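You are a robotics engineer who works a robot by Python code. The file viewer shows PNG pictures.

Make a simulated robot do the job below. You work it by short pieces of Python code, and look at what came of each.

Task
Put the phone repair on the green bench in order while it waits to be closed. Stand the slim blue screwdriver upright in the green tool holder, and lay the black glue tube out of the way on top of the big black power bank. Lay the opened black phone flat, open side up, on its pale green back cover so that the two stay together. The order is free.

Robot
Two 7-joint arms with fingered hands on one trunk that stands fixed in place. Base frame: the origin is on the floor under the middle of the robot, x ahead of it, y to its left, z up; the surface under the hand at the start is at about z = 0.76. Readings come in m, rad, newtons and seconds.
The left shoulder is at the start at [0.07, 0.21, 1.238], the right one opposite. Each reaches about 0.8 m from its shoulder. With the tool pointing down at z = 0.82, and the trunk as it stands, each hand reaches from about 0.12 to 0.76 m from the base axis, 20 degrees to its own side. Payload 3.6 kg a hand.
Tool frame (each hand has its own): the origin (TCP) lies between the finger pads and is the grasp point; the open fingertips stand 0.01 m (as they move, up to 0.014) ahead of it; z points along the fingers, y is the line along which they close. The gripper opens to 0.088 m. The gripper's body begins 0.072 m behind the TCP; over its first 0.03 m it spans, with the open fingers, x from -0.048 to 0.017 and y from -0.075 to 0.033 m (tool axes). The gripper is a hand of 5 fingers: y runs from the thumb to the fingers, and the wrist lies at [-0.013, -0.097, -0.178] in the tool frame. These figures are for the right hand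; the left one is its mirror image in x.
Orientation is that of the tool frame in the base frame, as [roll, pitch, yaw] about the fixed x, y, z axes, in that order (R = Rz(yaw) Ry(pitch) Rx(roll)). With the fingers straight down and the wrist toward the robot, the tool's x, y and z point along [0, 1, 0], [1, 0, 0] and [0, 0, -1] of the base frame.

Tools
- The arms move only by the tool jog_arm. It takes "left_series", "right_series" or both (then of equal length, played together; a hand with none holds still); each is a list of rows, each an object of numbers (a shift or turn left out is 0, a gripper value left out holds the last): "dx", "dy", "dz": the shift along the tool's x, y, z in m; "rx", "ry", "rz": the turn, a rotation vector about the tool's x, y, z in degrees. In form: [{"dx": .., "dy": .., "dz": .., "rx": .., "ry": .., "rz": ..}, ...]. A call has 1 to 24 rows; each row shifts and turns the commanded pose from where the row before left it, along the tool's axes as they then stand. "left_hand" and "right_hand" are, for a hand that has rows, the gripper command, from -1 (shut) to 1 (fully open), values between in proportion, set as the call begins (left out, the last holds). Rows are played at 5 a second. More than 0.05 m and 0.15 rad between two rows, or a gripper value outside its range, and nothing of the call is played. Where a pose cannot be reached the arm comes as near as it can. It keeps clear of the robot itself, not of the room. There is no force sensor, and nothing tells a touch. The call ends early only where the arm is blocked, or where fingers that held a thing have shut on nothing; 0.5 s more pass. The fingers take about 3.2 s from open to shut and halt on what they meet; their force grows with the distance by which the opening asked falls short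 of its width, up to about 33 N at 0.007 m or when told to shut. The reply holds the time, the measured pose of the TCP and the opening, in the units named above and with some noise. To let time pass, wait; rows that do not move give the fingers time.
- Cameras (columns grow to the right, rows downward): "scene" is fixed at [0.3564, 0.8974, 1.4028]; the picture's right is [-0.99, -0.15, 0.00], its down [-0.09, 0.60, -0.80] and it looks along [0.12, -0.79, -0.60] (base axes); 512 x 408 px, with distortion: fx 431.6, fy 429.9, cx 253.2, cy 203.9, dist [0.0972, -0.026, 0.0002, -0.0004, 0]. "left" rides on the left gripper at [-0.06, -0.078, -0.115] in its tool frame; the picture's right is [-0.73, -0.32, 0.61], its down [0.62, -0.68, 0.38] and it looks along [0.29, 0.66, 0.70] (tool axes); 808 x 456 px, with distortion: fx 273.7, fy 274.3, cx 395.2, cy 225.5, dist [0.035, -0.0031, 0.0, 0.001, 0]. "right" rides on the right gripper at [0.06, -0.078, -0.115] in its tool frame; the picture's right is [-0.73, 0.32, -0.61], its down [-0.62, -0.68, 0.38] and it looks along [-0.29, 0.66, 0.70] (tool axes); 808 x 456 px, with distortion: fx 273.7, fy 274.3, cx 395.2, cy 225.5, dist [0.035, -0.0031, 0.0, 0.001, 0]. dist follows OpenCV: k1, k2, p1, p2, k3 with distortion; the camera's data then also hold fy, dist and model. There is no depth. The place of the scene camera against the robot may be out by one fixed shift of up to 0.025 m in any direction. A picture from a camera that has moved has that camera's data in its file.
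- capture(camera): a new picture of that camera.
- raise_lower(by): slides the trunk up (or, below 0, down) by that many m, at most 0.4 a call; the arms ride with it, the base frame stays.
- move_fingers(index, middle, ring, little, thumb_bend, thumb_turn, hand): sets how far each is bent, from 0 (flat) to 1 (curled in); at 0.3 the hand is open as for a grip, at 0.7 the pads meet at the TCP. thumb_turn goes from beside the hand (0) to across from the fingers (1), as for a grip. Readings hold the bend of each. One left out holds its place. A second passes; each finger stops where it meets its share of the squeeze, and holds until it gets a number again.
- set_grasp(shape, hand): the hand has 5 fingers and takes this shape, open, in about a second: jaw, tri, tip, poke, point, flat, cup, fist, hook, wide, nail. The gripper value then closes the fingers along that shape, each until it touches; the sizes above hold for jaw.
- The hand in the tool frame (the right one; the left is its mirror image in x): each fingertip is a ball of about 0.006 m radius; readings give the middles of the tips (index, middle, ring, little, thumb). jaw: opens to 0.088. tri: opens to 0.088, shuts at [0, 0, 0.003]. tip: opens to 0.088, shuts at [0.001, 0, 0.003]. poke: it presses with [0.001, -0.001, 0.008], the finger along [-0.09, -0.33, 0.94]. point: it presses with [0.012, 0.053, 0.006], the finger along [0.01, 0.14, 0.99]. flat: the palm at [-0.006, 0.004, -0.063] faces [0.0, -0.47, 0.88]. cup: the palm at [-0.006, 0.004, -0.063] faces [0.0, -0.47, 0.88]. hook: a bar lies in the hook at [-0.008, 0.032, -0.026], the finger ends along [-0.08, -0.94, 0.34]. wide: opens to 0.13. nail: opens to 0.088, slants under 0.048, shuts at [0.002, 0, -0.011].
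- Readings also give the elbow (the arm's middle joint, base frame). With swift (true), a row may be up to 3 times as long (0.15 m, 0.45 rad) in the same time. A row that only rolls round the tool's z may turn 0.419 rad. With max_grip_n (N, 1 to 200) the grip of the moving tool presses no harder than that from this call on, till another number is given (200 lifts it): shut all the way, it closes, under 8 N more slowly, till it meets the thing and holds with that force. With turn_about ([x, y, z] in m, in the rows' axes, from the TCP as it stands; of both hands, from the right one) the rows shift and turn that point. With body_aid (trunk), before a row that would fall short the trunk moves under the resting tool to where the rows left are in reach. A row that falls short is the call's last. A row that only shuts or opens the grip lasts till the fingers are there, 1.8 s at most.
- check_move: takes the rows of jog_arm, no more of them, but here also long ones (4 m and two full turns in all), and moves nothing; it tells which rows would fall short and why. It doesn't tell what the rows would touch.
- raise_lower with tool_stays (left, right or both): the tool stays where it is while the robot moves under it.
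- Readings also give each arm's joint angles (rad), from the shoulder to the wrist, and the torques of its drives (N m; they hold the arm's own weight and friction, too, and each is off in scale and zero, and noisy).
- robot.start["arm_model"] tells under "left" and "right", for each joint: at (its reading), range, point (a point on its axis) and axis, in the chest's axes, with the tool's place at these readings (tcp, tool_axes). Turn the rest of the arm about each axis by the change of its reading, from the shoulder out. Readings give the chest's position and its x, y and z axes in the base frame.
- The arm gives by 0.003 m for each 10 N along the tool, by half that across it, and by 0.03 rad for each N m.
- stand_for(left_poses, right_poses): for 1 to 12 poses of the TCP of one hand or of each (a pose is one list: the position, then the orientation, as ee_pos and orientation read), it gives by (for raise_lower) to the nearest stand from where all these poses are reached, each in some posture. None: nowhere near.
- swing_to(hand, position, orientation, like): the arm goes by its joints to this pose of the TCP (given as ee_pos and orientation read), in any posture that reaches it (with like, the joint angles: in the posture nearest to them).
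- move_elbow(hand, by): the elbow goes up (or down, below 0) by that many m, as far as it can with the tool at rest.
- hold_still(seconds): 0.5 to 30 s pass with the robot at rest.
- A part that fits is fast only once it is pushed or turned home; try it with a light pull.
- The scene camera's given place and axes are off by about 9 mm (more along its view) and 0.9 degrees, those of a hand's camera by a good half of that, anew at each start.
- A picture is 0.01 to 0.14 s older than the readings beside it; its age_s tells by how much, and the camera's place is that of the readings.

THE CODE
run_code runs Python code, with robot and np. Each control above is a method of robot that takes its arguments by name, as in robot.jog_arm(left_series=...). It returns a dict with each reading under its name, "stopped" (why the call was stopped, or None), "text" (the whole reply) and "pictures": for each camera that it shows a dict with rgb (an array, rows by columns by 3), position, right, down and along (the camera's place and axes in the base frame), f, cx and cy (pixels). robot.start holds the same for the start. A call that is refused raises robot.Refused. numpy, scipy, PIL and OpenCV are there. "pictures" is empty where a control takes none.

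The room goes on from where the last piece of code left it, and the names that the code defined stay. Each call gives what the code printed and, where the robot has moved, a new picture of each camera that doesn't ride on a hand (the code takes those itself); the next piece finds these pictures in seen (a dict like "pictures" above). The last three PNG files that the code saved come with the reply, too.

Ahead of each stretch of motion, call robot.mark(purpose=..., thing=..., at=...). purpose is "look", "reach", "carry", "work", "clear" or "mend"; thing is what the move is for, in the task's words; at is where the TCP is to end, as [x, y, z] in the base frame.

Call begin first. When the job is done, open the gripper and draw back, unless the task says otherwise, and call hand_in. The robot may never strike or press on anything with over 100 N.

Request:
begin()

```text
The code runs in /workdir/runs/start0.
time_s: 0.0
left_ee_pos: [0.3463, 0.4416, 1.1624]
left_orientation: [-3.14, 0.0, 1.57]
left_finger_gap: 0.0876
left_shape: jaw
left_bend: [0.3, 0.3, 0.3, 0.3, 0.3, 0.97]
left_fingertips: [[-0.0048, 0.0483, 0.0029], [0.0093, 0.05, 0.0033], [0.023, 0.0499, 0.0], [0.036, 0.0481, -0.0163], [-0.0006, -0.05, 0.0004]]
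left_joint angles: [0.883, 2.208, -0.812, 2.224, 1.862, -0.833, 0.199]
left_joint torques: [1.33, 7.12, 4.71, -1.87, -0.11, 0.48, -0.03]
left_elbow: [-0.0448, 0.4685, 1.3558]
right_ee_pos: [0.5467, 0.0331, 1.1085]
right_orientation: [-3.139, 0.002, 1.571]
right_finger_gap: 0.0873
right_shape: jaw
right_bend: [0.3, 0.3, 0.3, 0.3, 0.3, 0.97]
right_fingertips: [[0.0047, 0.0487, 0.0026], [-0.0095, 0.0506, 0.0038], [-0.0227, 0.0507, 0.0002], [-0.036, 0.0476, -0.0164], [0.0005, -0.0509, 0.0009]]
right_joint angles: [1.787, 0.264, -1.672, 1.672, 1.131, -1.412, 1.464]
right_joint torques: [14.1, 0.91, 6.13, -0.29, -0.55, 0.15, 0.07]
right_elbow: [0.3689, -0.2631, 1.3012]
trunk travel left (down, up): [-0.774, 0.166]
chest position: [0.0025, 0.0024, 1.2372]
chest axes: [[1.0, 0.0002, -0.0019], [-0.0002, 1.0, -0.0015], [0.0019, 0.0015, 1.0]]
at 0 s; pictures: scene
```

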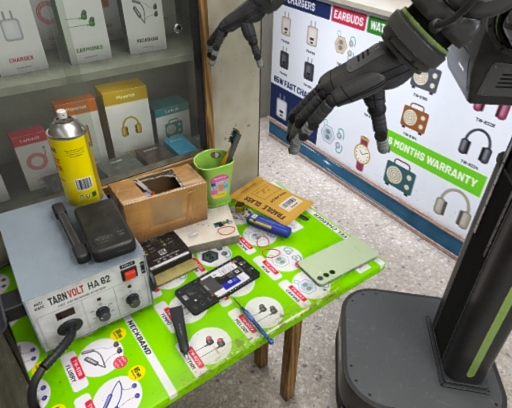

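```python
from PIL import Image
import cv2, json
print(robot.start.keys())
print(robot.start['arm_model'])
P={}
for c in ['scene','left','right']:
    r=robot.capture(camera=c)
    p=r['pictures'][c]
    P[c]=p
    print(c,{k:v for k,v in p.items() if k!='rgb'})
im=Image.fromarray(P['scene']['rgb']); im.resize((1536,1224),Image.LANCZOS).save('s.png')
Image.fromarray(P['left']['rgb']).resize((1616,912),Image.LANCZOS).save('l.png')
Image.fromarray(P['right']['rgb']).resize((1616,912),Image.LANCZOS).save('r.png')
```

```text
dict_keys(['stopped', 'text', 'time_s', 'left_ee_pos', 'left_orientation', 'left_finger_gap', 'left_shape', 'left_bend', 'left_fingertips', 'left_joint angles', 'left_joint torques', 'left_elbow', 'right_ee_pos', 'right_orientation', 'right_finger_gap', 'right_shape', 'right_bend', 'right_fingertips', 'right_joint angles', 'right_joint torques', 'right_elbow', 'trunk travel left (down, up)', 'chest position', 'chest axes', 'pictures', 'arm_model'])
{'left': {'at': [0.88349, 2.20767, -0.81088, 2.22337, 1.86227, -0.83287, 0.19879], 'range': [[-1.15192, 2.96706], [-0.40143, 2.56563], [-2.56563, 2.56563], [0.03491, 2.51327], [-2.86234, 2.86234], [-1.41372, 1.41372], [-3.00197, 3.00197]], 'point': [[0.0676, 0.1405, 0.0005], [0.0676, 0.2084, 0.0006], [0.0252, 0.2824, 0.0353], [-0.0478, 0.4674, 0.1212], [0.049, 0.4801, 0.1237], [0.2439, 0.4512, 0.1043], [0.2772, 0.4513, 0.0605]], 'axis': [[0.0, -1.0, -0.0015], [0.6329, -0.0012, 0.7742], [0.4604, -0.8034, -0.3775], [-0.03, 0.411, -0.9112], [-0.9845, 0.1456, 0.0981], [-0.1571, -0.9801, -0.1214], [-0.6042, -0.0019, 0.7968]], 'slides': [False, False, False, False, False, False, False], 'tcp': [0.3413, 0.439, -0.0733], 'tool_axes': [[-0.0003, 1.0, 0.0021], [1.0, 0.0003, 0.003], [0.003, 0.0021, -1.0]]}, 'right': {'at':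 [1.78704, 0.26424, -1.6715, 1.67185, 1.13045, -1.41145, 1.46468], 'range': [[-1.15192, 2.96706], [-0.40143, 2.56563], [-2.56563, 2.56563], [0.03491, 2.51327], [-2.86234, 2.86234], [-1.41372, 1.41372], [-3.00197, 3.00197]], 'point': [[0.0676, -0.1442, 0.0001], [0.0676, -0.2122, 0.0], [0.1543, -0.2362, 0.0192], [0.3647, -0.2644, 0.0628], [0.4095, -0.1776, 0.063], [0.4449, 0.0168, 0.0509], [0.4781, 0.0169, 0.007]], 'axis': [[0.0, -1.0, -0.0015], [0.2165, 0.0015, -0.9763], [0.9424, -0.2615, 0.2086], [-0.1898, 0.0955, 0.9772], [0.1789, 0.982, -0.0612], [0.7924, -0.1069, 0.6006], [0.6042, 0.0018, -0.7968]], 'slides': [False, False, False, False, False, False, False], 'tcp': [0.5423, 0.0298, -0.1266], 'tool_axes': [[-0.0003, 1.0, 0.002], [1.0, 0.0003, 0.003], [0.003, 0.002, -1.0]]}}
scene {'position': array([0.3564, 0.8974, 1.4028]), 'right': array([-0.9883, -0.1526,  0.    ]), 'down': array([-0.0919,  0.5951, -0.7984]), 'along': array([ 0.1219, -0.789 , -0.6022]), 'f': 431.6, 'cx': 253.2, 'cy': 203.9, 'fy': 429.9, 'dist': array([ 0.0972, -0.026 ,  0.0002, -0.0004,  0.    ]), 'model': 'radial', 'age_s': 0.052}
left {'position': array([0.267 , 0.3828, 1.2754]), 'right': array([-0.3232, -0.7274, -0.6053]), 'down': array([-0.6821,  0.6224, -0.3837]), 'along': array([ 0.6559,  0.2889, -0.6974]), 'f': 273.7, 'cx': 395.2, 'cy': 225.5, 'fy': 274.3, 'dist': array([ 0.035 , -0.0031,  0.    ,  0.001 ,  0.    ]), 'model': 'radial', 'age_s': 0.021}
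right {'position': array([0.4685, 0.0917, 1.2244]), 'right': array([ 0.3234, -0.725 ,  0.6081]), 'down': array([-0.6808, -0.6246, -0.3826]), 'along': array([ 0.6572, -0.2903, -0.6955]), 'f': 273.7, 'cx': 395.2, 'cy': 225.5, 'fy': 274.3, 'dist': array([ 0.035 , -0.0031,  0.    ,  0.001 ,  0.    ]), 'model': 'radial', 'age_s': 0.043}
at 0 s; pictures: s.png, l.png, r.png
```

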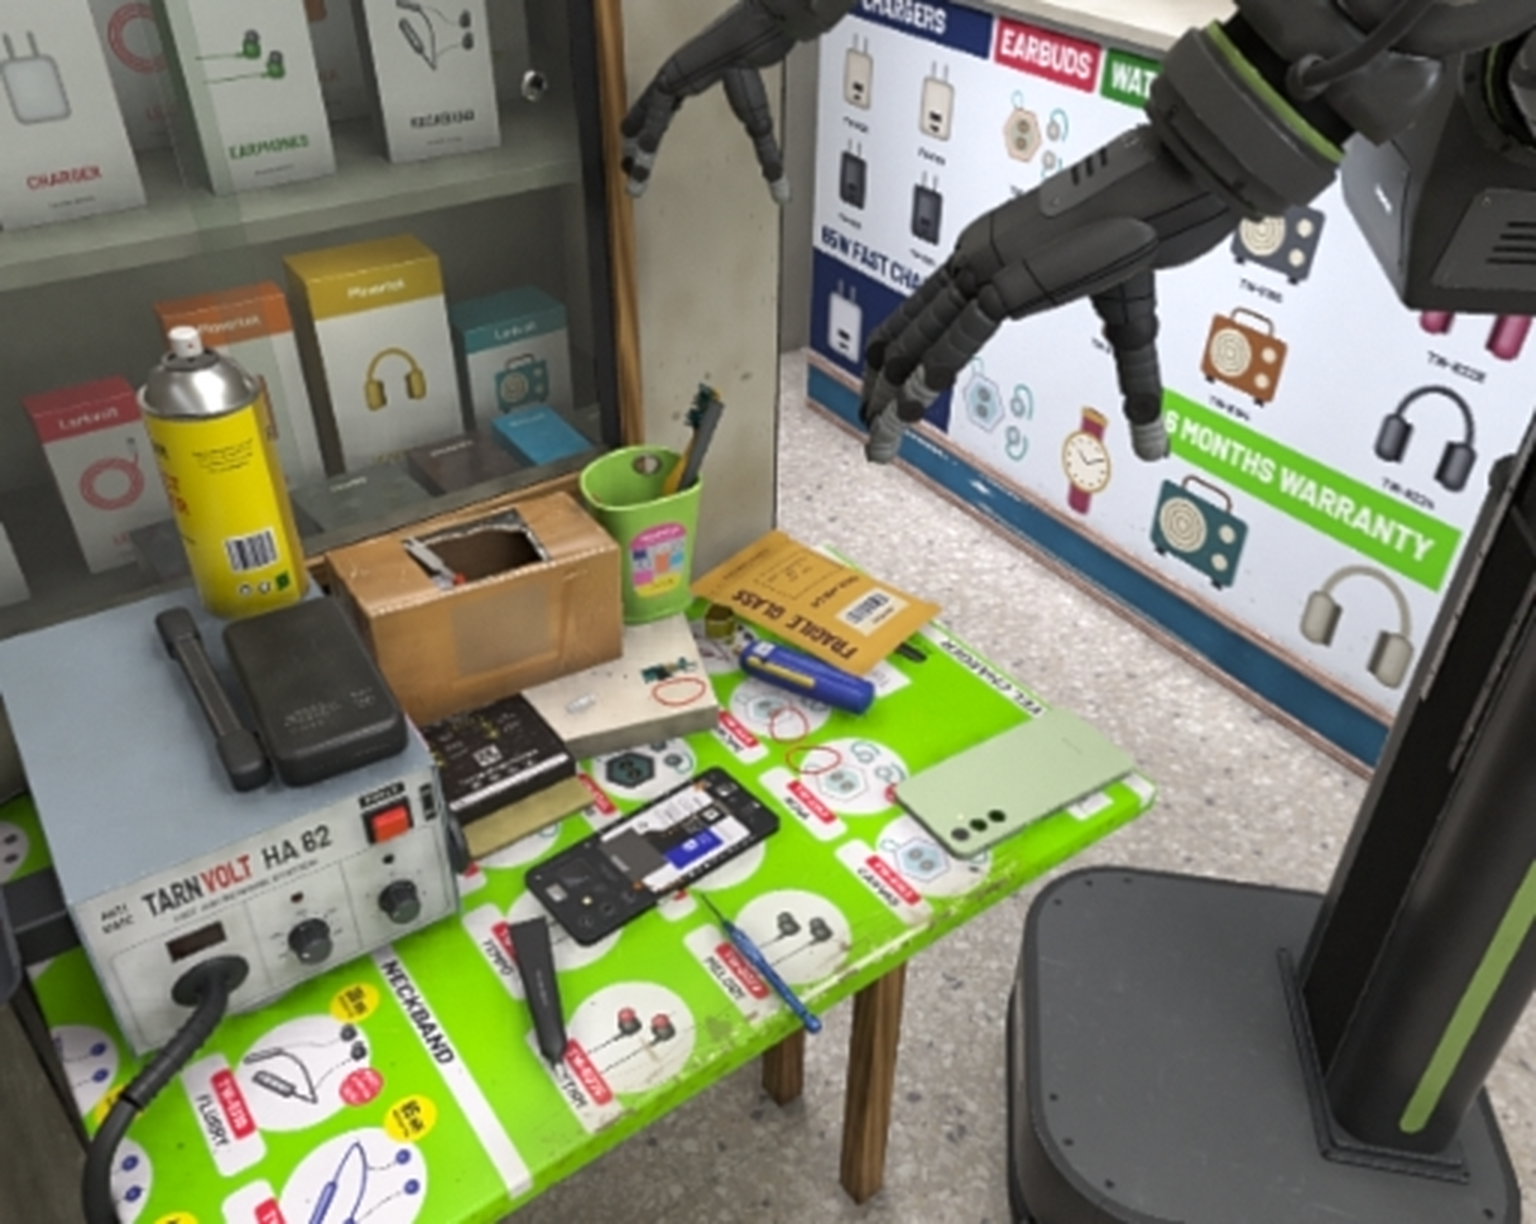

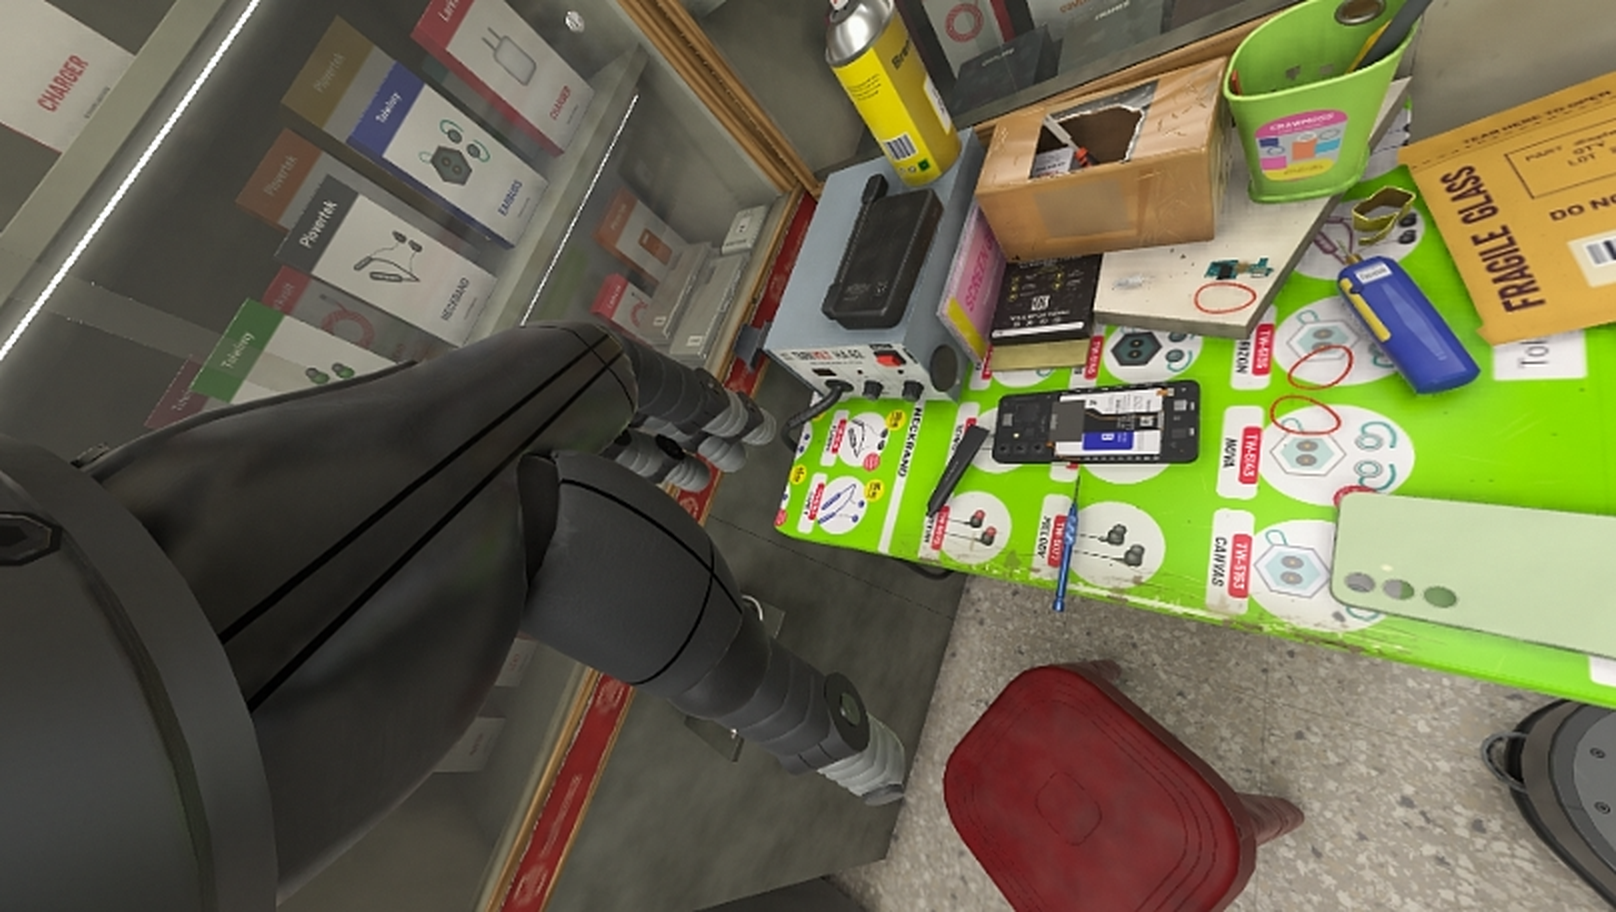

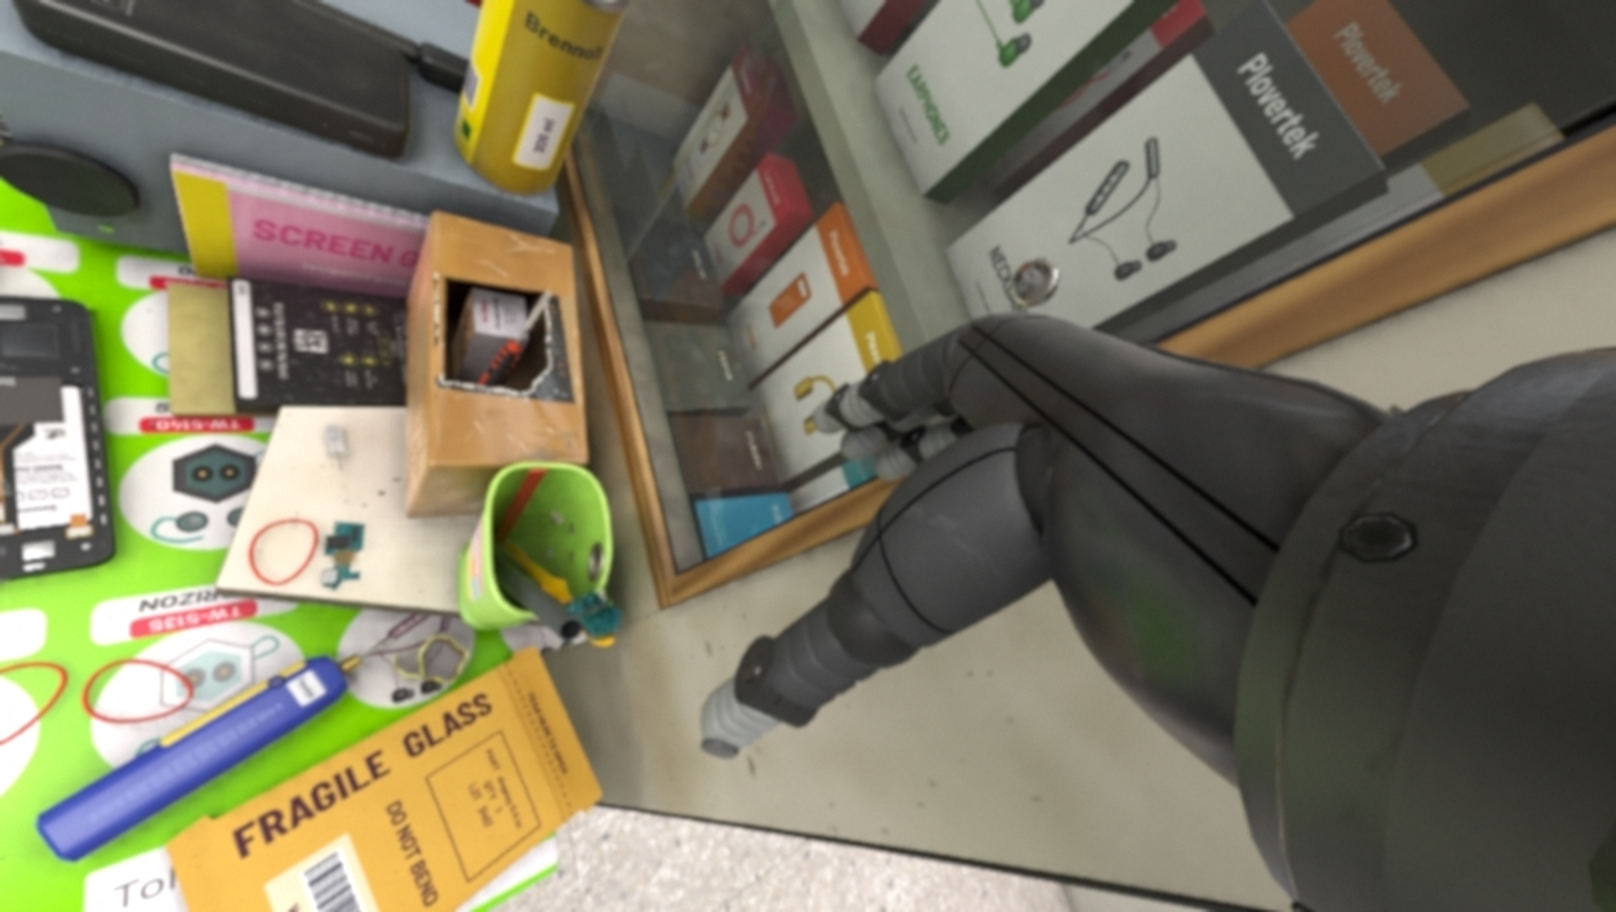

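```python
from scipy.spatial.transform import Rotation as Rot
from scipy.optimize import least_squares
from PIL import ImageDraw
def Kof(p): return np.array([[p['f'],0,p['cx']],[0,p.get('fy',p['f']),p['cy']],[0,0,1.]])
def Rof(p):
    M=np.array([p['right'],p['down'],p['along']]).T
    u,s,vt=np.linalg.svd(M); return u@vt
def ray(p,uv):
    n=cv2.undistortPointsIter(np.array([[uv]],float),Kof(p),np.array(p['dist'],float),None,None,(3,100,1e-9))[0,0]
    d=Rof(p)@np.array([n[0],n[1],1.]); return np.array(p['position']),d/np.linalg.norm(d)
def onz(p,uv,z):
    o,d=ray(p,uv); return o+d*(z-o[2])/d[2]
def proj(p,X):
    X=np.atleast_2d(np.array(X,float)); Xc=(X-p['position'])@Rof(p)
    x=Xc[:,0]/Xc[:,2]; y=Xc[:,1]/Xc[:,2]; k1,k2,p1,p2,k3=p['dist']; r2=x*x+y*y
    g=1+k1*r2+k2*r2*r2+k3*r2**3
    xd=x*g+2*p1*x*y+p2*(r2+2*x*x); yd=y*g+p1*(r2+2*y*y)+2*p2*x*y
    return np.stack([p['f']*xd+p['cx'],p.get('fy',p['f'])*yd+p['cy']],1)
def tri(*obs):
    A=np.zeros((3,3));b=np.zeros(3);rs=[]
    for p,uv in obs:
        o,d=ray(p,uv);M=np.eye(3)-np.outer(d,d);A+=M;b+=M@o;rs.append((o,M))
    X=np.linalg.solve(A,b); return X,[round(float(np.linalg.norm(M@(X-o))),4) for o,M in rs]
def crop(p,box,s,name,step=10,pts=None,gamma=1.0):
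    x0,y0,x1,y1=box
    a=p['rgb'] if isinstance(p,dict) else p
    a=(255*(a/255.)**gamma).astype(np.uint8)
    im=Image.fromarray(a).crop(box).resize(((x1-x0)*s,(y1-y0)*s),Image.BICUBIC); d=ImageDraw.Draw(im)
    for x in range(-(-x0//step)*step,x1,step):
        X=(x-x0+.5)*s; d.line([X,0,X,8],fill=(255,0,255)); d.text((X+2,8),str(x),fill=(255,0,255))
        for y in range(-(-y0//step)*step,y1,step):
            Y=(y-y0+.5)*s; d.point([(X,Y),(X+1,Y),(X,Y+1),(X+1,Y+1)],fill=(255,0,255))
    for y in range(-(-y0//step)*step,y1,step):
        Y=(y-y0+.5)*s; d.line([0,Y,8,Y],fill=(255,0,255)); d.text((10,Y-5),str(y),fill=(255,0,255))
    if pts is not None:
        for u,v in pts:
            X=(u-x0+.5)*s;Y=(v-y0+.5)*s; d.ellipse([X-3,Y-3,X+3,Y+3],outline=(255,0,0))
    im.save(name)
def ortho(p,z,xr,yr,res,name=None,step=0.02,pts=None,gamma=1.0):
    # image up = +x, image right = -y
    xs=np.arange(xr[1],xr[0],-res); ys=np.arange(yr[1],yr[0],-res)
    Y,X=np.meshgrid(ys,xs); uv=proj(p,np.stack([X.ravel(),Y.ravel(),np.full(X.size,z)],1)).astype(np.float32)
    a=(255*(p['rgb']/255.)**gamma).astype(np.uint8)
    a=cv2.remap(a,uv[:,0].reshape(X.shape),uv[:,1].reshape(X.shape),cv2.INTER_CUBIC)
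    if name is None: return a
    im=Image.fromarray(a); d=ImageDraw.Draw(im)
    gx=np.arange(np.ceil(xr[0]/step)*step,xr[1],step); gy=np.arange(np.ceil(yr[0]/step)*step,yr[1],step)
    for x in gx:
        r=(xr[1]-x)/res; d.text((2,r-5),'%.2f'%x,fill=(255,0,255))
        for y in gy:
            c=(yr[1]-y)/res; d.line([c-2,r,c+2,r],fill=(255,0,255)); d.line([c,r-2,c,r+2],fill=(255,0,255))
    for y in gy: d.text(((yr[1]-y)/res-10,2),'%.2f'%y,fill=(255,0,255))
    if pts is not None:
        for q in pts:
            r=(xr[1]-q[0])/res;c=(yr[1]-q[1])/res; d.ellipse([c-3,r-3,c+3,r+3],outline=(255,0,0))
    im.save(name); return a
def avgcap(c,n=6):
    ps=[robot.capture(camera=c)['pictures'][c] for i in range(n)]
    p=dict(ps[-1]); p['rgb']=np.mean([q['rgb'].astype(float) for q in ps],0).round().astype(np.uint8)
    for k in ['position','right','down','along']: p[k]=np.mean([q[k] for q in ps],0)
    return p
np.set_printoptions(precision=4,suppress=True)
S0=avgcap('scene');L0=avgcap('left');R0=avgcap('right')
ortho(S0,0.76,(0.1,0.85),(-0.2,0.6),0.0007,'os.png',0.05)
ortho(L0,0.76,(0.1,0.85),(-0.2,0.6),0.0007,'ol.png',0.05)
ortho(R0,0.76,(0.1,0.85),(-0.2,0.6),0.0007,'or.png',0.05)
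```

```text
at 0 s; pictures: os.png, ol.png, or.png
```

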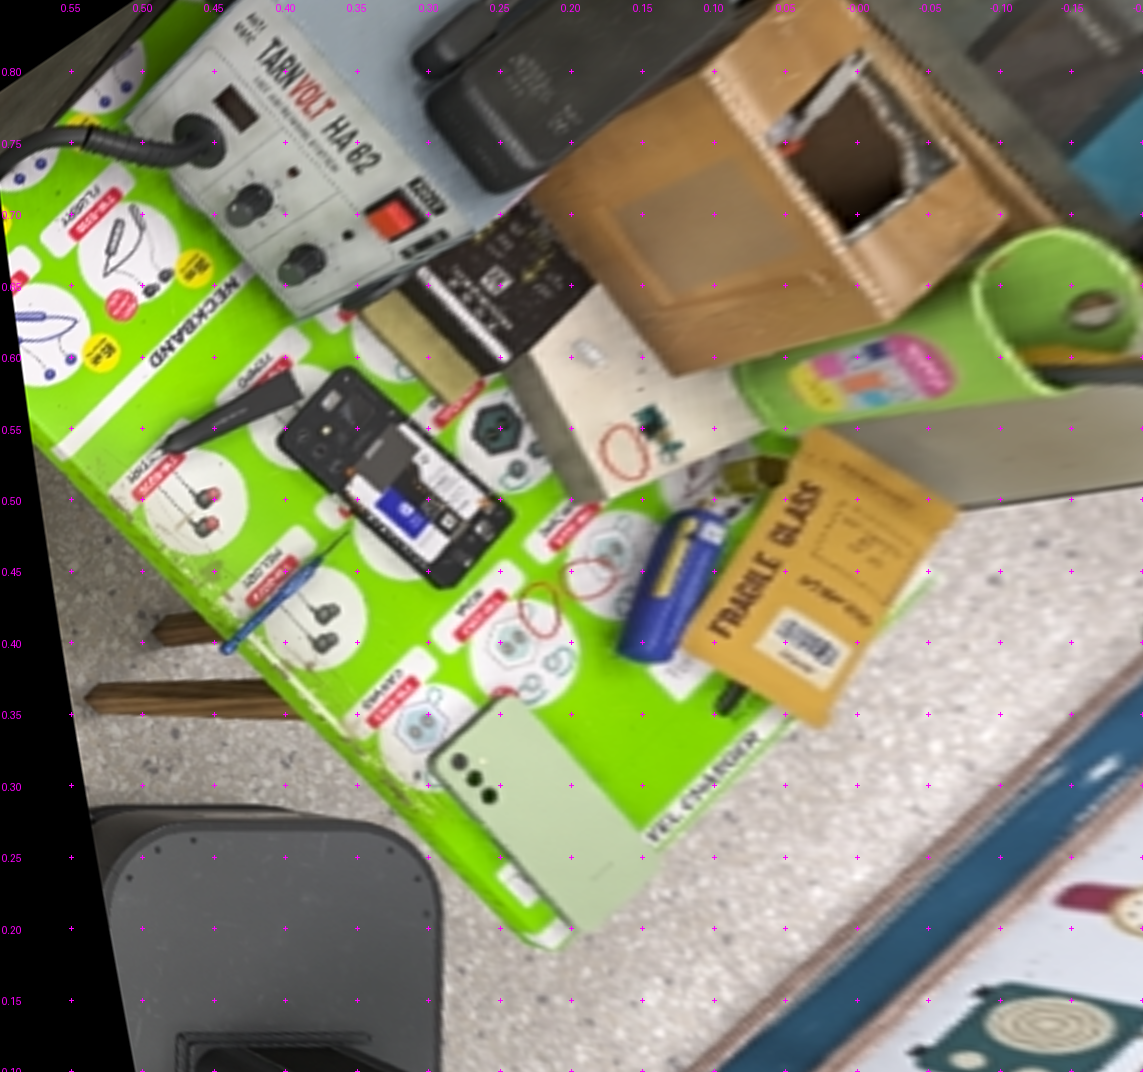

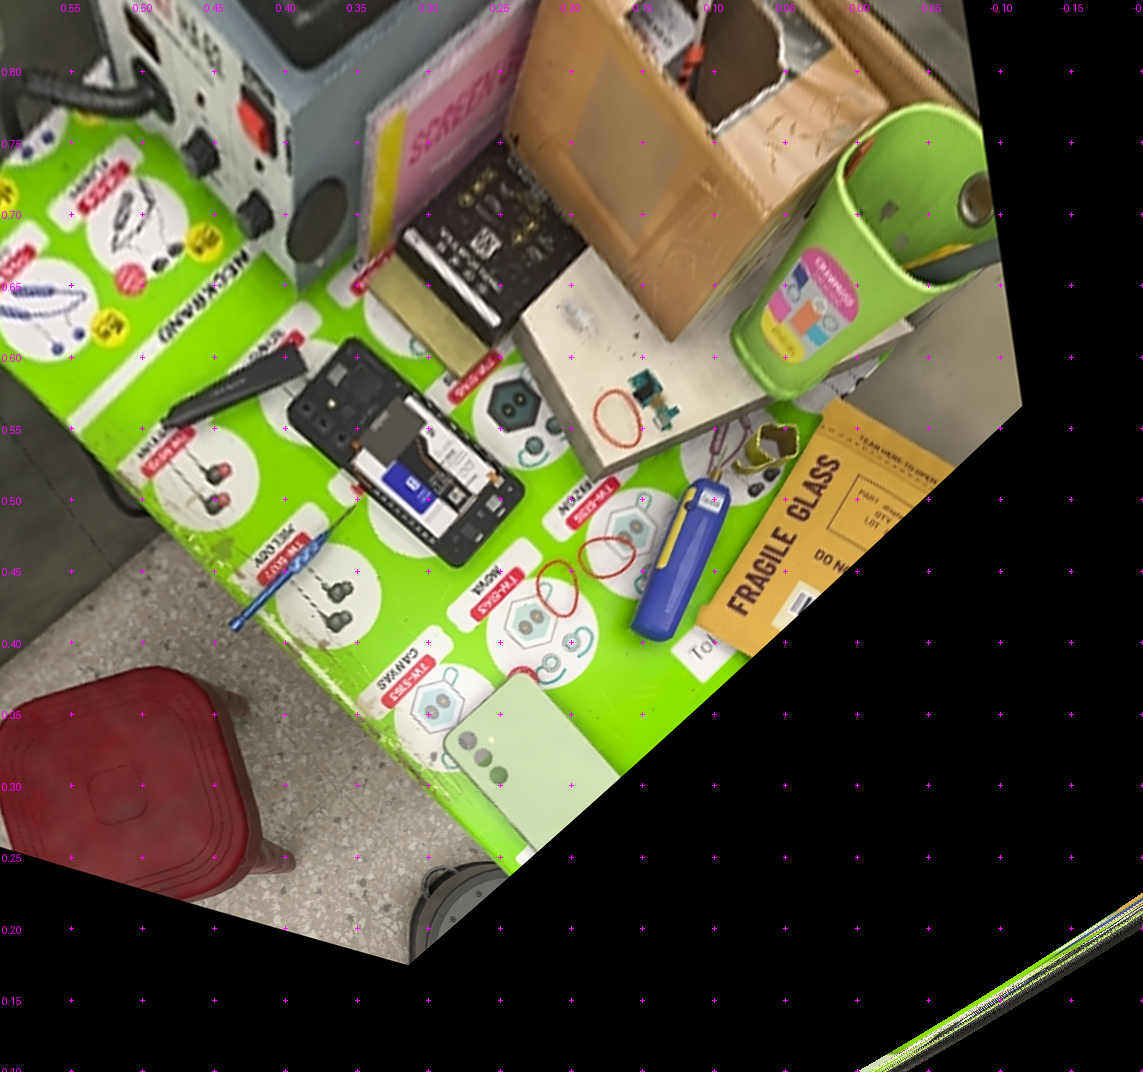

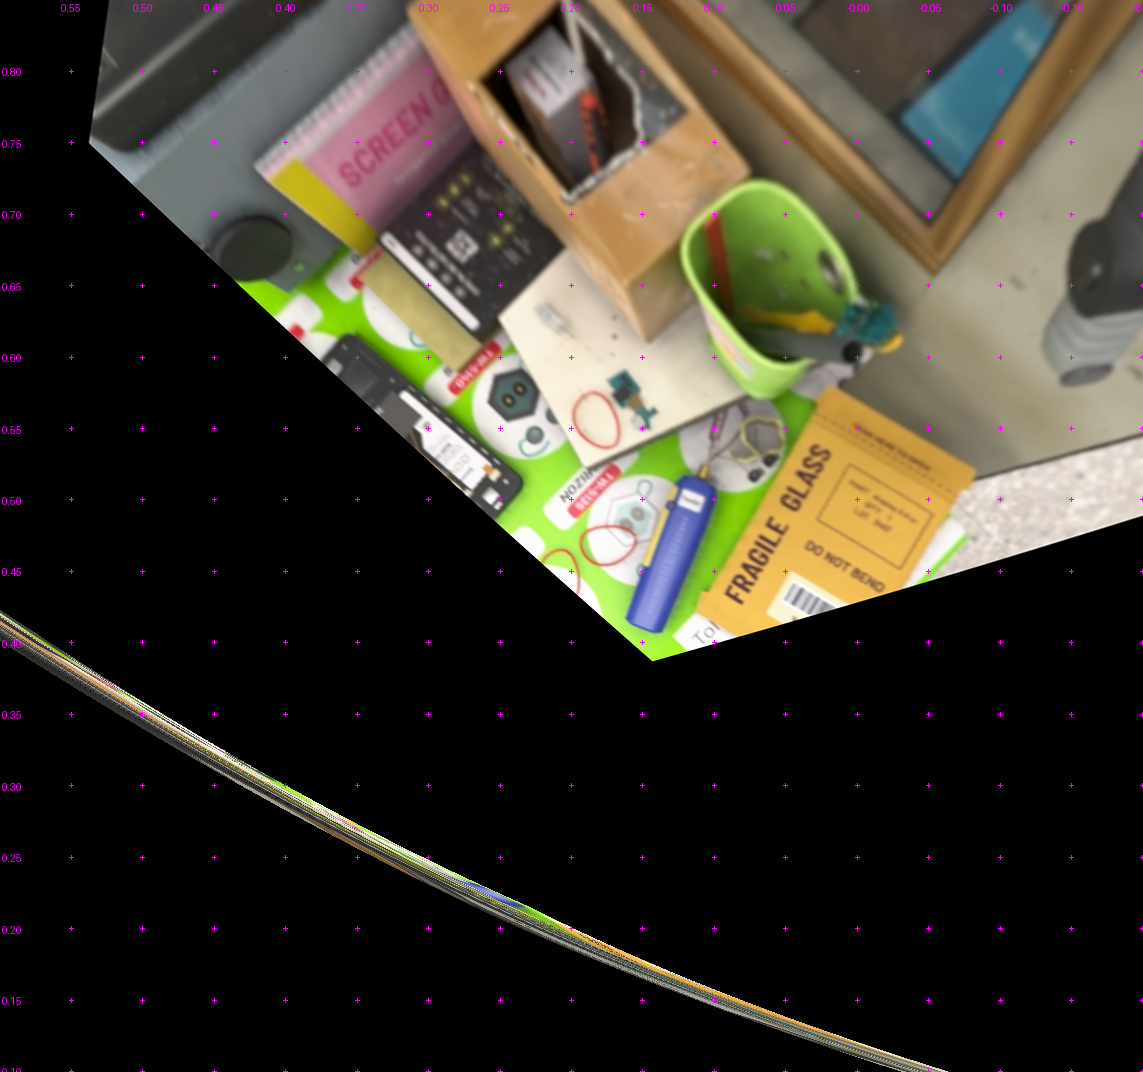

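```python
crop(L0,(440,170,620,320),8,'a.png',gamma=0.8)
crop(S0,(150,240,300,370),9,'b.png',gamma=0.8)
crop(R0,(210,210,330,340),9,'c.png',gamma=0.8)
```

```text
at 0 s; pictures: a.png, b.png, c.png
```

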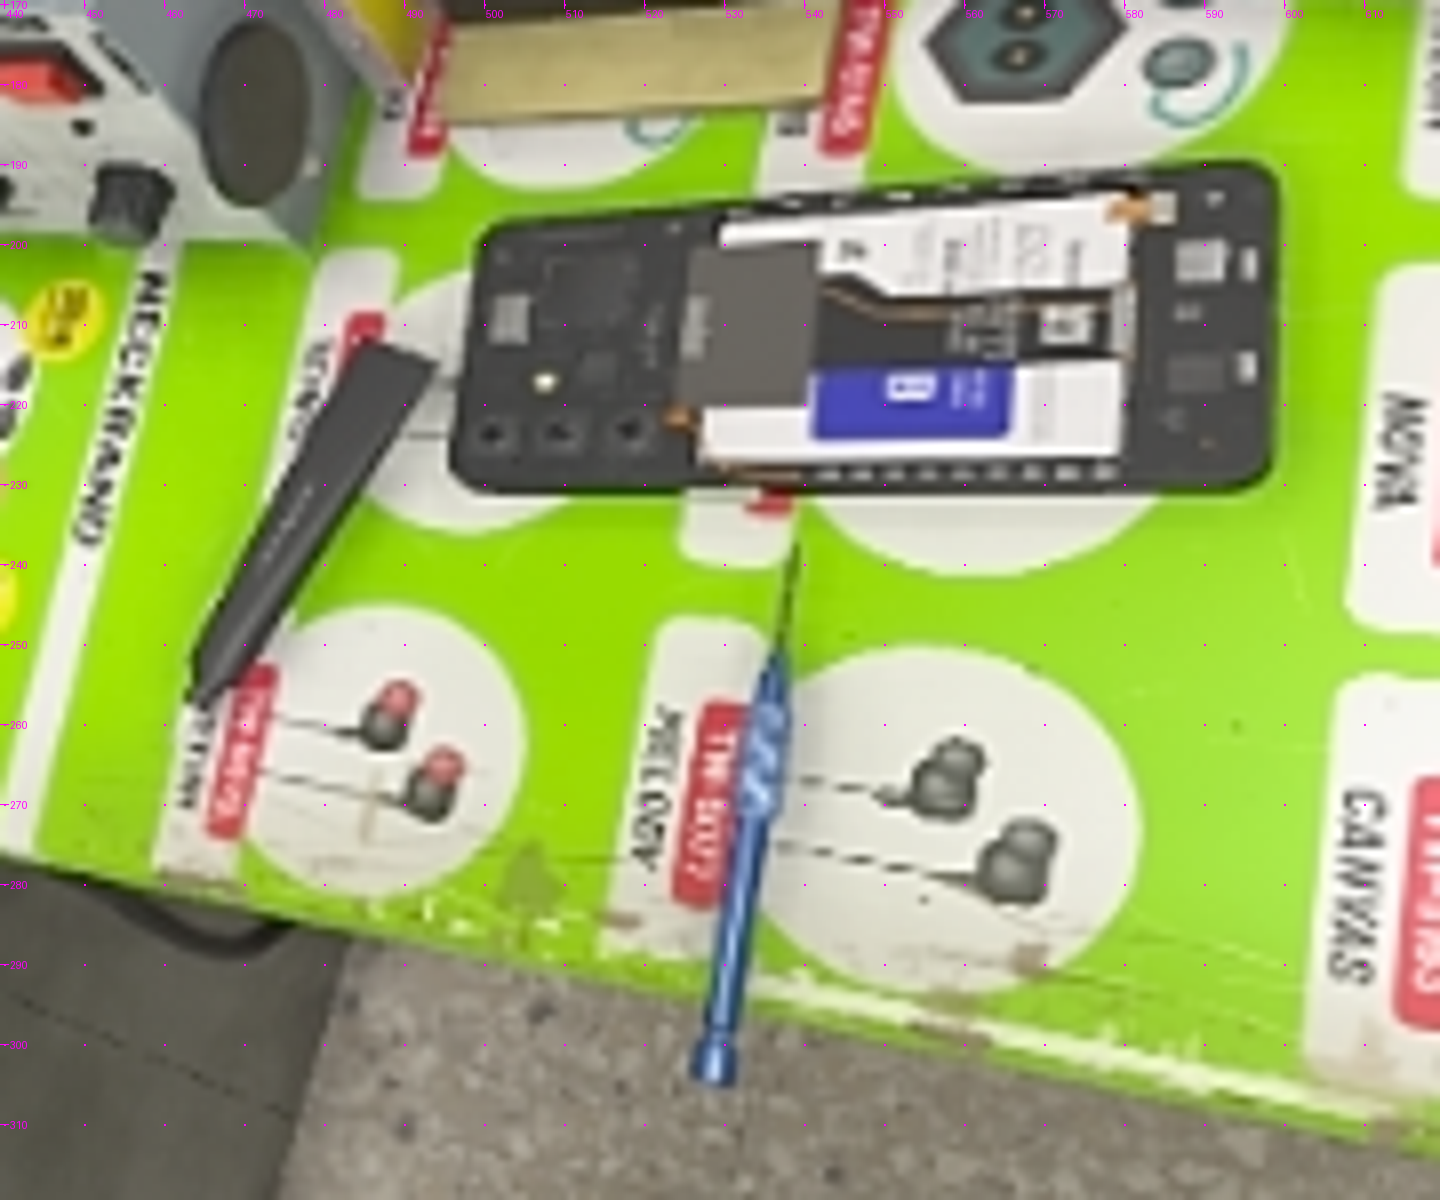

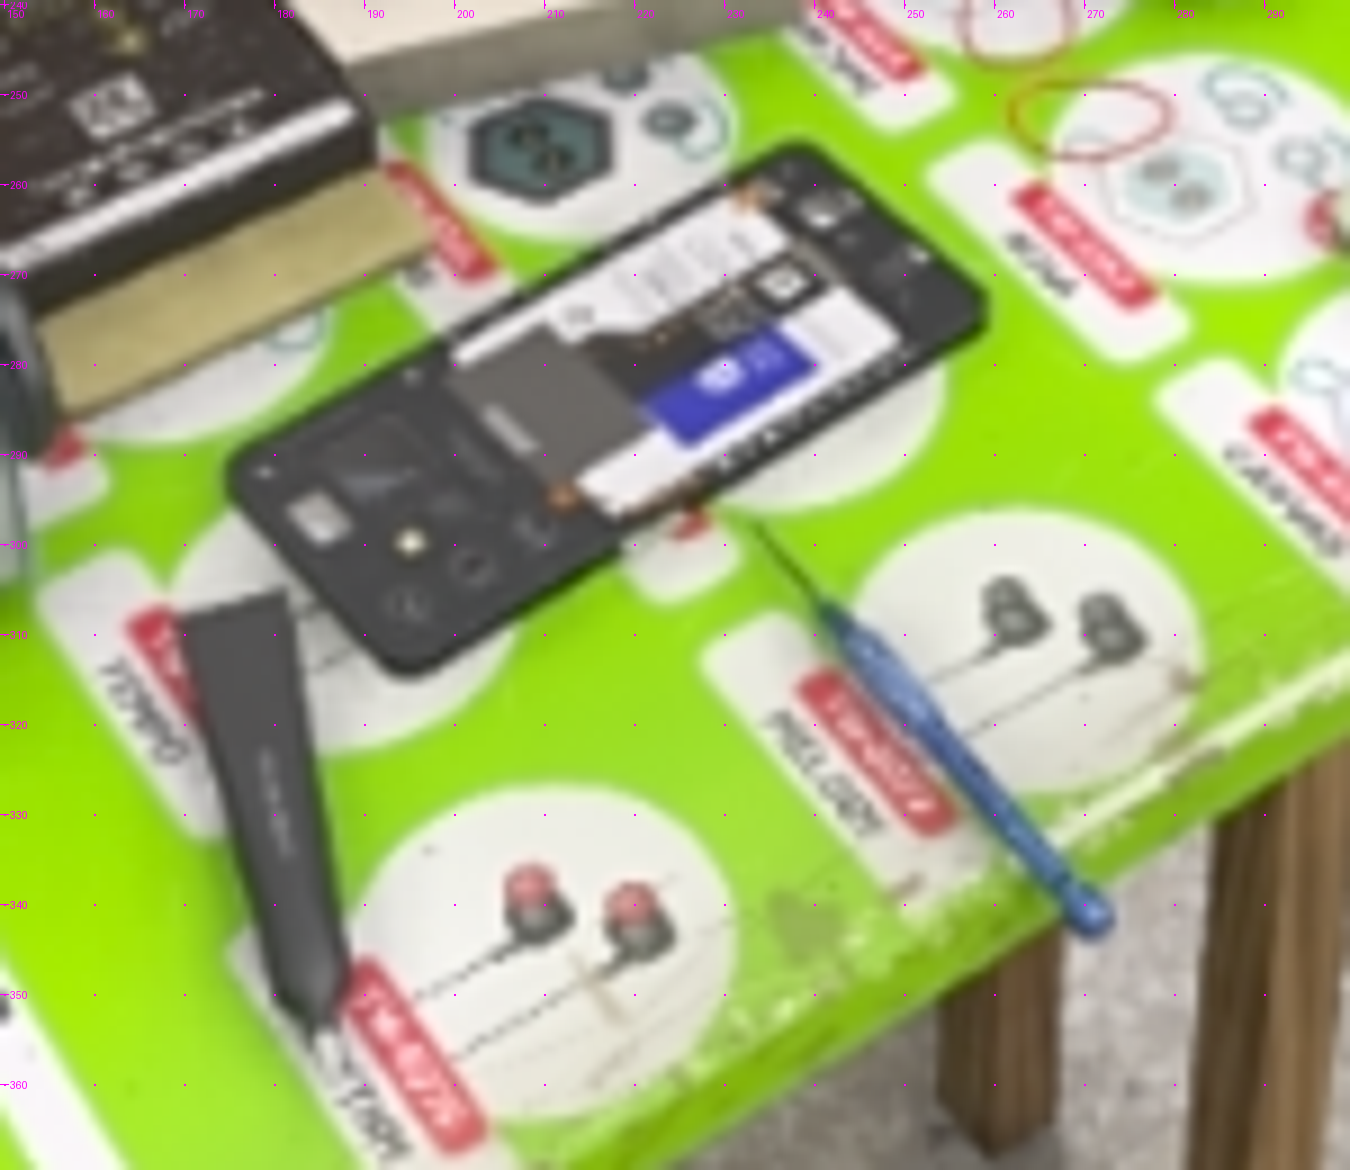

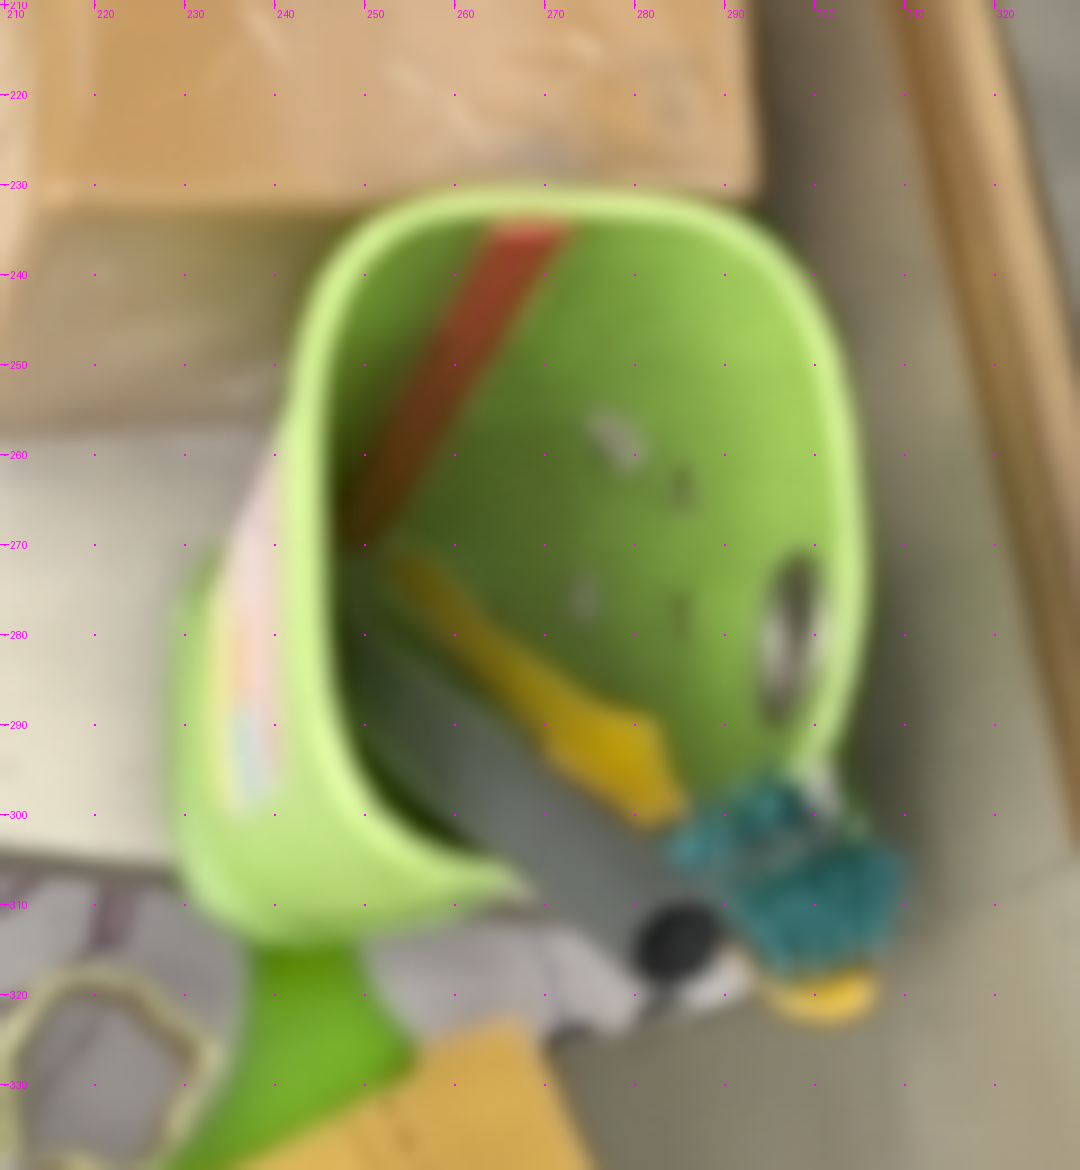

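```python
def patch(p,c,z,half,res):
    return ortho(p,z,(c[0]-half,c[0]+half),(c[1]-half,c[1]+half),res)
def feat(a,s):
    a=cv2.GaussianBlur(a.astype(np.float32),(0,0),s); return a
def inimg(p,X,m=6):
    uv=proj(p,X); h,w=p['rgb'].shape[:2]
    Xc=(np.atleast_2d(X)-p['position'])@Rof(p)
    return bool(np.all((uv[:,0]>m)&(uv[:,0]<w-m)&(uv[:,1]>m)&(uv[:,1]<h-m)&(Xc[:,2]>0)&(np.hypot(Xc[:,0],Xc[:,1])<2.2*Xc[:,2])))
def match(pa,pb,c,z,guess=(0,0),half=0.016,srch=0.015,res=0.0005,s=2):
    A=feat(patch(pa,c,z,half,res),s); cb=(c[0]+guess[0],c[1]+guess[1])
    B=feat(patch(pb,cb,z,half+srch,res),s)
    m=cv2.matchTemplate(B,A,cv2.TM_CCOEFF_NORMED); i,j=np.unravel_index(m.argmax(),m.shape)
    if i in(0,m.shape[0]-1) or j in(0,m.shape[1]-1): return None
    di=0.5*(m[i-1,j]-m[i+1,j])/(m[i-1,j]-2*m[i,j]+m[i+1,j]); dj=0.5*(m[i,j-1]-m[i,j+1])/(m[i,j-1]-2*m[i,j]+m[i,j+1])
    X=np.array([cb[0]+srch-(i+di)*res,cb[1]+srch-(j+dj)*res,z])
    cs=np.array([[a*half,b*half,0] for a in(-1,1) for b in (-1,1)])
    if not inimg(pb,X+cs,0): return None
    return X,proj(pb,X)[0],m[i,j]
def o2xy(c,r): return (0.85-r*0.0007,0.6-c*0.0007)
bench=[o2xy(*q) for q in [(218,487),(340,605),(435,708),(402,680),(532,625),(497,592),(560,668),(578,640),(590,500),(632,535),(511,403),(535,452),(203,243),(130,280),(135,228),(110,328),(70,340),(165,455),(235,275),(178,325),(450,610),(530,548),(400,640),(60,300),(105,175)]]
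free=[o2xy(*q) for q in [(412,492),(335,400),(485,485),(487,242),(617,418),(650,395),(573,315),(760,575),(815,480),(710,497),(480,757),(845,560),(870,500)]]
OBS=[]  # (plane?, {cam:uv})
for kind,lst in(('b',bench),('f',free)):
    for c in lst:
        o={'L0':proj(L0,[c[0],c[1],0.76])[0]}; t=''
        for n,p,g in(('S0',S0,(-0.017,0.008)),('R0',R0,(0.006,0.005))):
            m=match(L0,p,c,0.76,g)
            if m is not None:
                t+=' %s %s %.2f'%(n,(m[0][:2]-c).round(4),m[2])
                if m[2]>0.8: o[n]=m[1]
        print(kind,np.round(c,3),t)
        if len(o)>1: OBS.append((kind,o))
st=robot.start
def Rt(r,h): return Rot.from_euler('xyz',r[h+'_orientation']).as_matrix()
def tips(r,h): return np.array(r[h+'_ee_pos'])+np.array(r[h+'_fingertips'])@Rt(r,h).T
crop(S0,(190,20,410,170),7,'a.png',pts=np.vstack([proj(S0,tips(st,'left')),proj(S0,tips(st,'right'))]),gamma=0.7)
crop(L0,(310,180,480,420),5,'b.png',pts=proj(L0,tips(st,'left')),gamma=0.7)
crop(R0,(330,170,490,400),5,'c.png',pts=proj(R0,tips(st,'right')),gamma=0.7)
```

```text
b [0.509 0.447]  S0 [-0.0165  0.0074] 0.99
b [0.426 0.362]  S0 [-0.0153  0.0093] 0.97
b [0.354 0.296]  S0 [-0.0142  0.011 ] 0.89
b [0.374 0.319]  S0 [-0.0143  0.0106] 0.95
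b [0.412 0.228]  S0 [-0.0147  0.0126] 0.95
b [0.436 0.252]  S0 [-0.0152  0.0118] 0.94
b [0.382 0.208]  S0 [-0.0139  0.0134] 0.95
b [0.402 0.195]  S0 [-0.0143  0.0138] 0.94
b [0.5   0.187]  S0 [-0.0159  0.0132] 0.93 R0 [ 0.0082 -0.0005] 0.95
b [0.476 0.158]  S0 [-0.0153  0.0137] 0.93 R0 [ 0.0089 -0.0009] 0.93
b [0.568 0.242]  S0 [-0.0169  0.0111] 0.92 R0 [ 0.007  -0.0001] 0.93
b [0.534 0.225]  S0 [-0.0166  0.0118] 0.97 R0 [ 0.0074 -0.0002] 0.97
b [0.68  0.458]  S0 [-0.018   0.0068] 0.98
b [0.654 0.509]  S0 [-0.0179  0.0063] 0.98
b [0.69  0.505]  S0 [-0.0182  0.0059] 0.94
b [0.62  0.523]  S0 [-0.0174  0.0061] 0.97
b [0.612 0.551]  S0 [-0.0176  0.0058] 0.99
b [0.532 0.484]  S0 [-0.0171  0.0069] 0.96
b [0.658 0.436]  S0 [-0.0177  0.0069] 0.95
b [0.622 0.475]  S0 [-0.0175  0.0064] 0.96
b [0.423 0.285]  S0 [-0.0147  0.0115] 0.98
b [0.466 0.229]  S0 [-0.0156  0.0122] 0.98
b [0.402 0.32 ]  S0 [-0.0141  0.0105] 0.97
b [0.64  0.558]  S0 [-0.0178  0.0057] 0.96
b [0.728 0.526]  S0 [-0.0181  0.0055] 0.93
f [0.506 0.312]  S0 [-0.0179  0.0051] 0.96
f [0.57  0.366]  S0 [-0.0187  0.0041] 0.90
f [0.51 0.26]  S0 [-0.0181  0.0066] 0.94
f [0.681 0.259]  R0 [-0.0023  0.0161] 0.95
f [0.557 0.168]  S0 [-0.024  -0.0047] 0.89 R0 [-0.001   0.0146] 0.94
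f [0.573 0.145]  S0 [-0.0242 -0.0038] 0.96 R0 [-0.0005  0.015 ] 0.98
f [0.63  0.199]  S0 [-0.0251 -0.0059] 0.91 R0 [0.0003 0.0153] 0.76
f [0.448 0.068]  S0 [-0.0166  0.011 ] 0.89 R0 [0.0071 0.0038] 0.94
f [0.514 0.029]  S0 [-0.0182  0.0121] 0.87 R0 [0.0072 0.0054] 0.94
f [0.502 0.103]  S0 [-0.0218 -0.0007] 0.65 R0 [0.0003 0.0127] 0.69
f [0.32  0.264]  S0 [-0.0145  0.0066] 0.91
f [0.458 0.008]  R0 [-0.0015 -0.0068] 0.38
f [ 0.5   -0.009]  S0 [-0.0188  0.0114] 0.74 R0 [0.007  0.0069] 0.92
at 0 s; pictures: a.png, b.png, c.png
```

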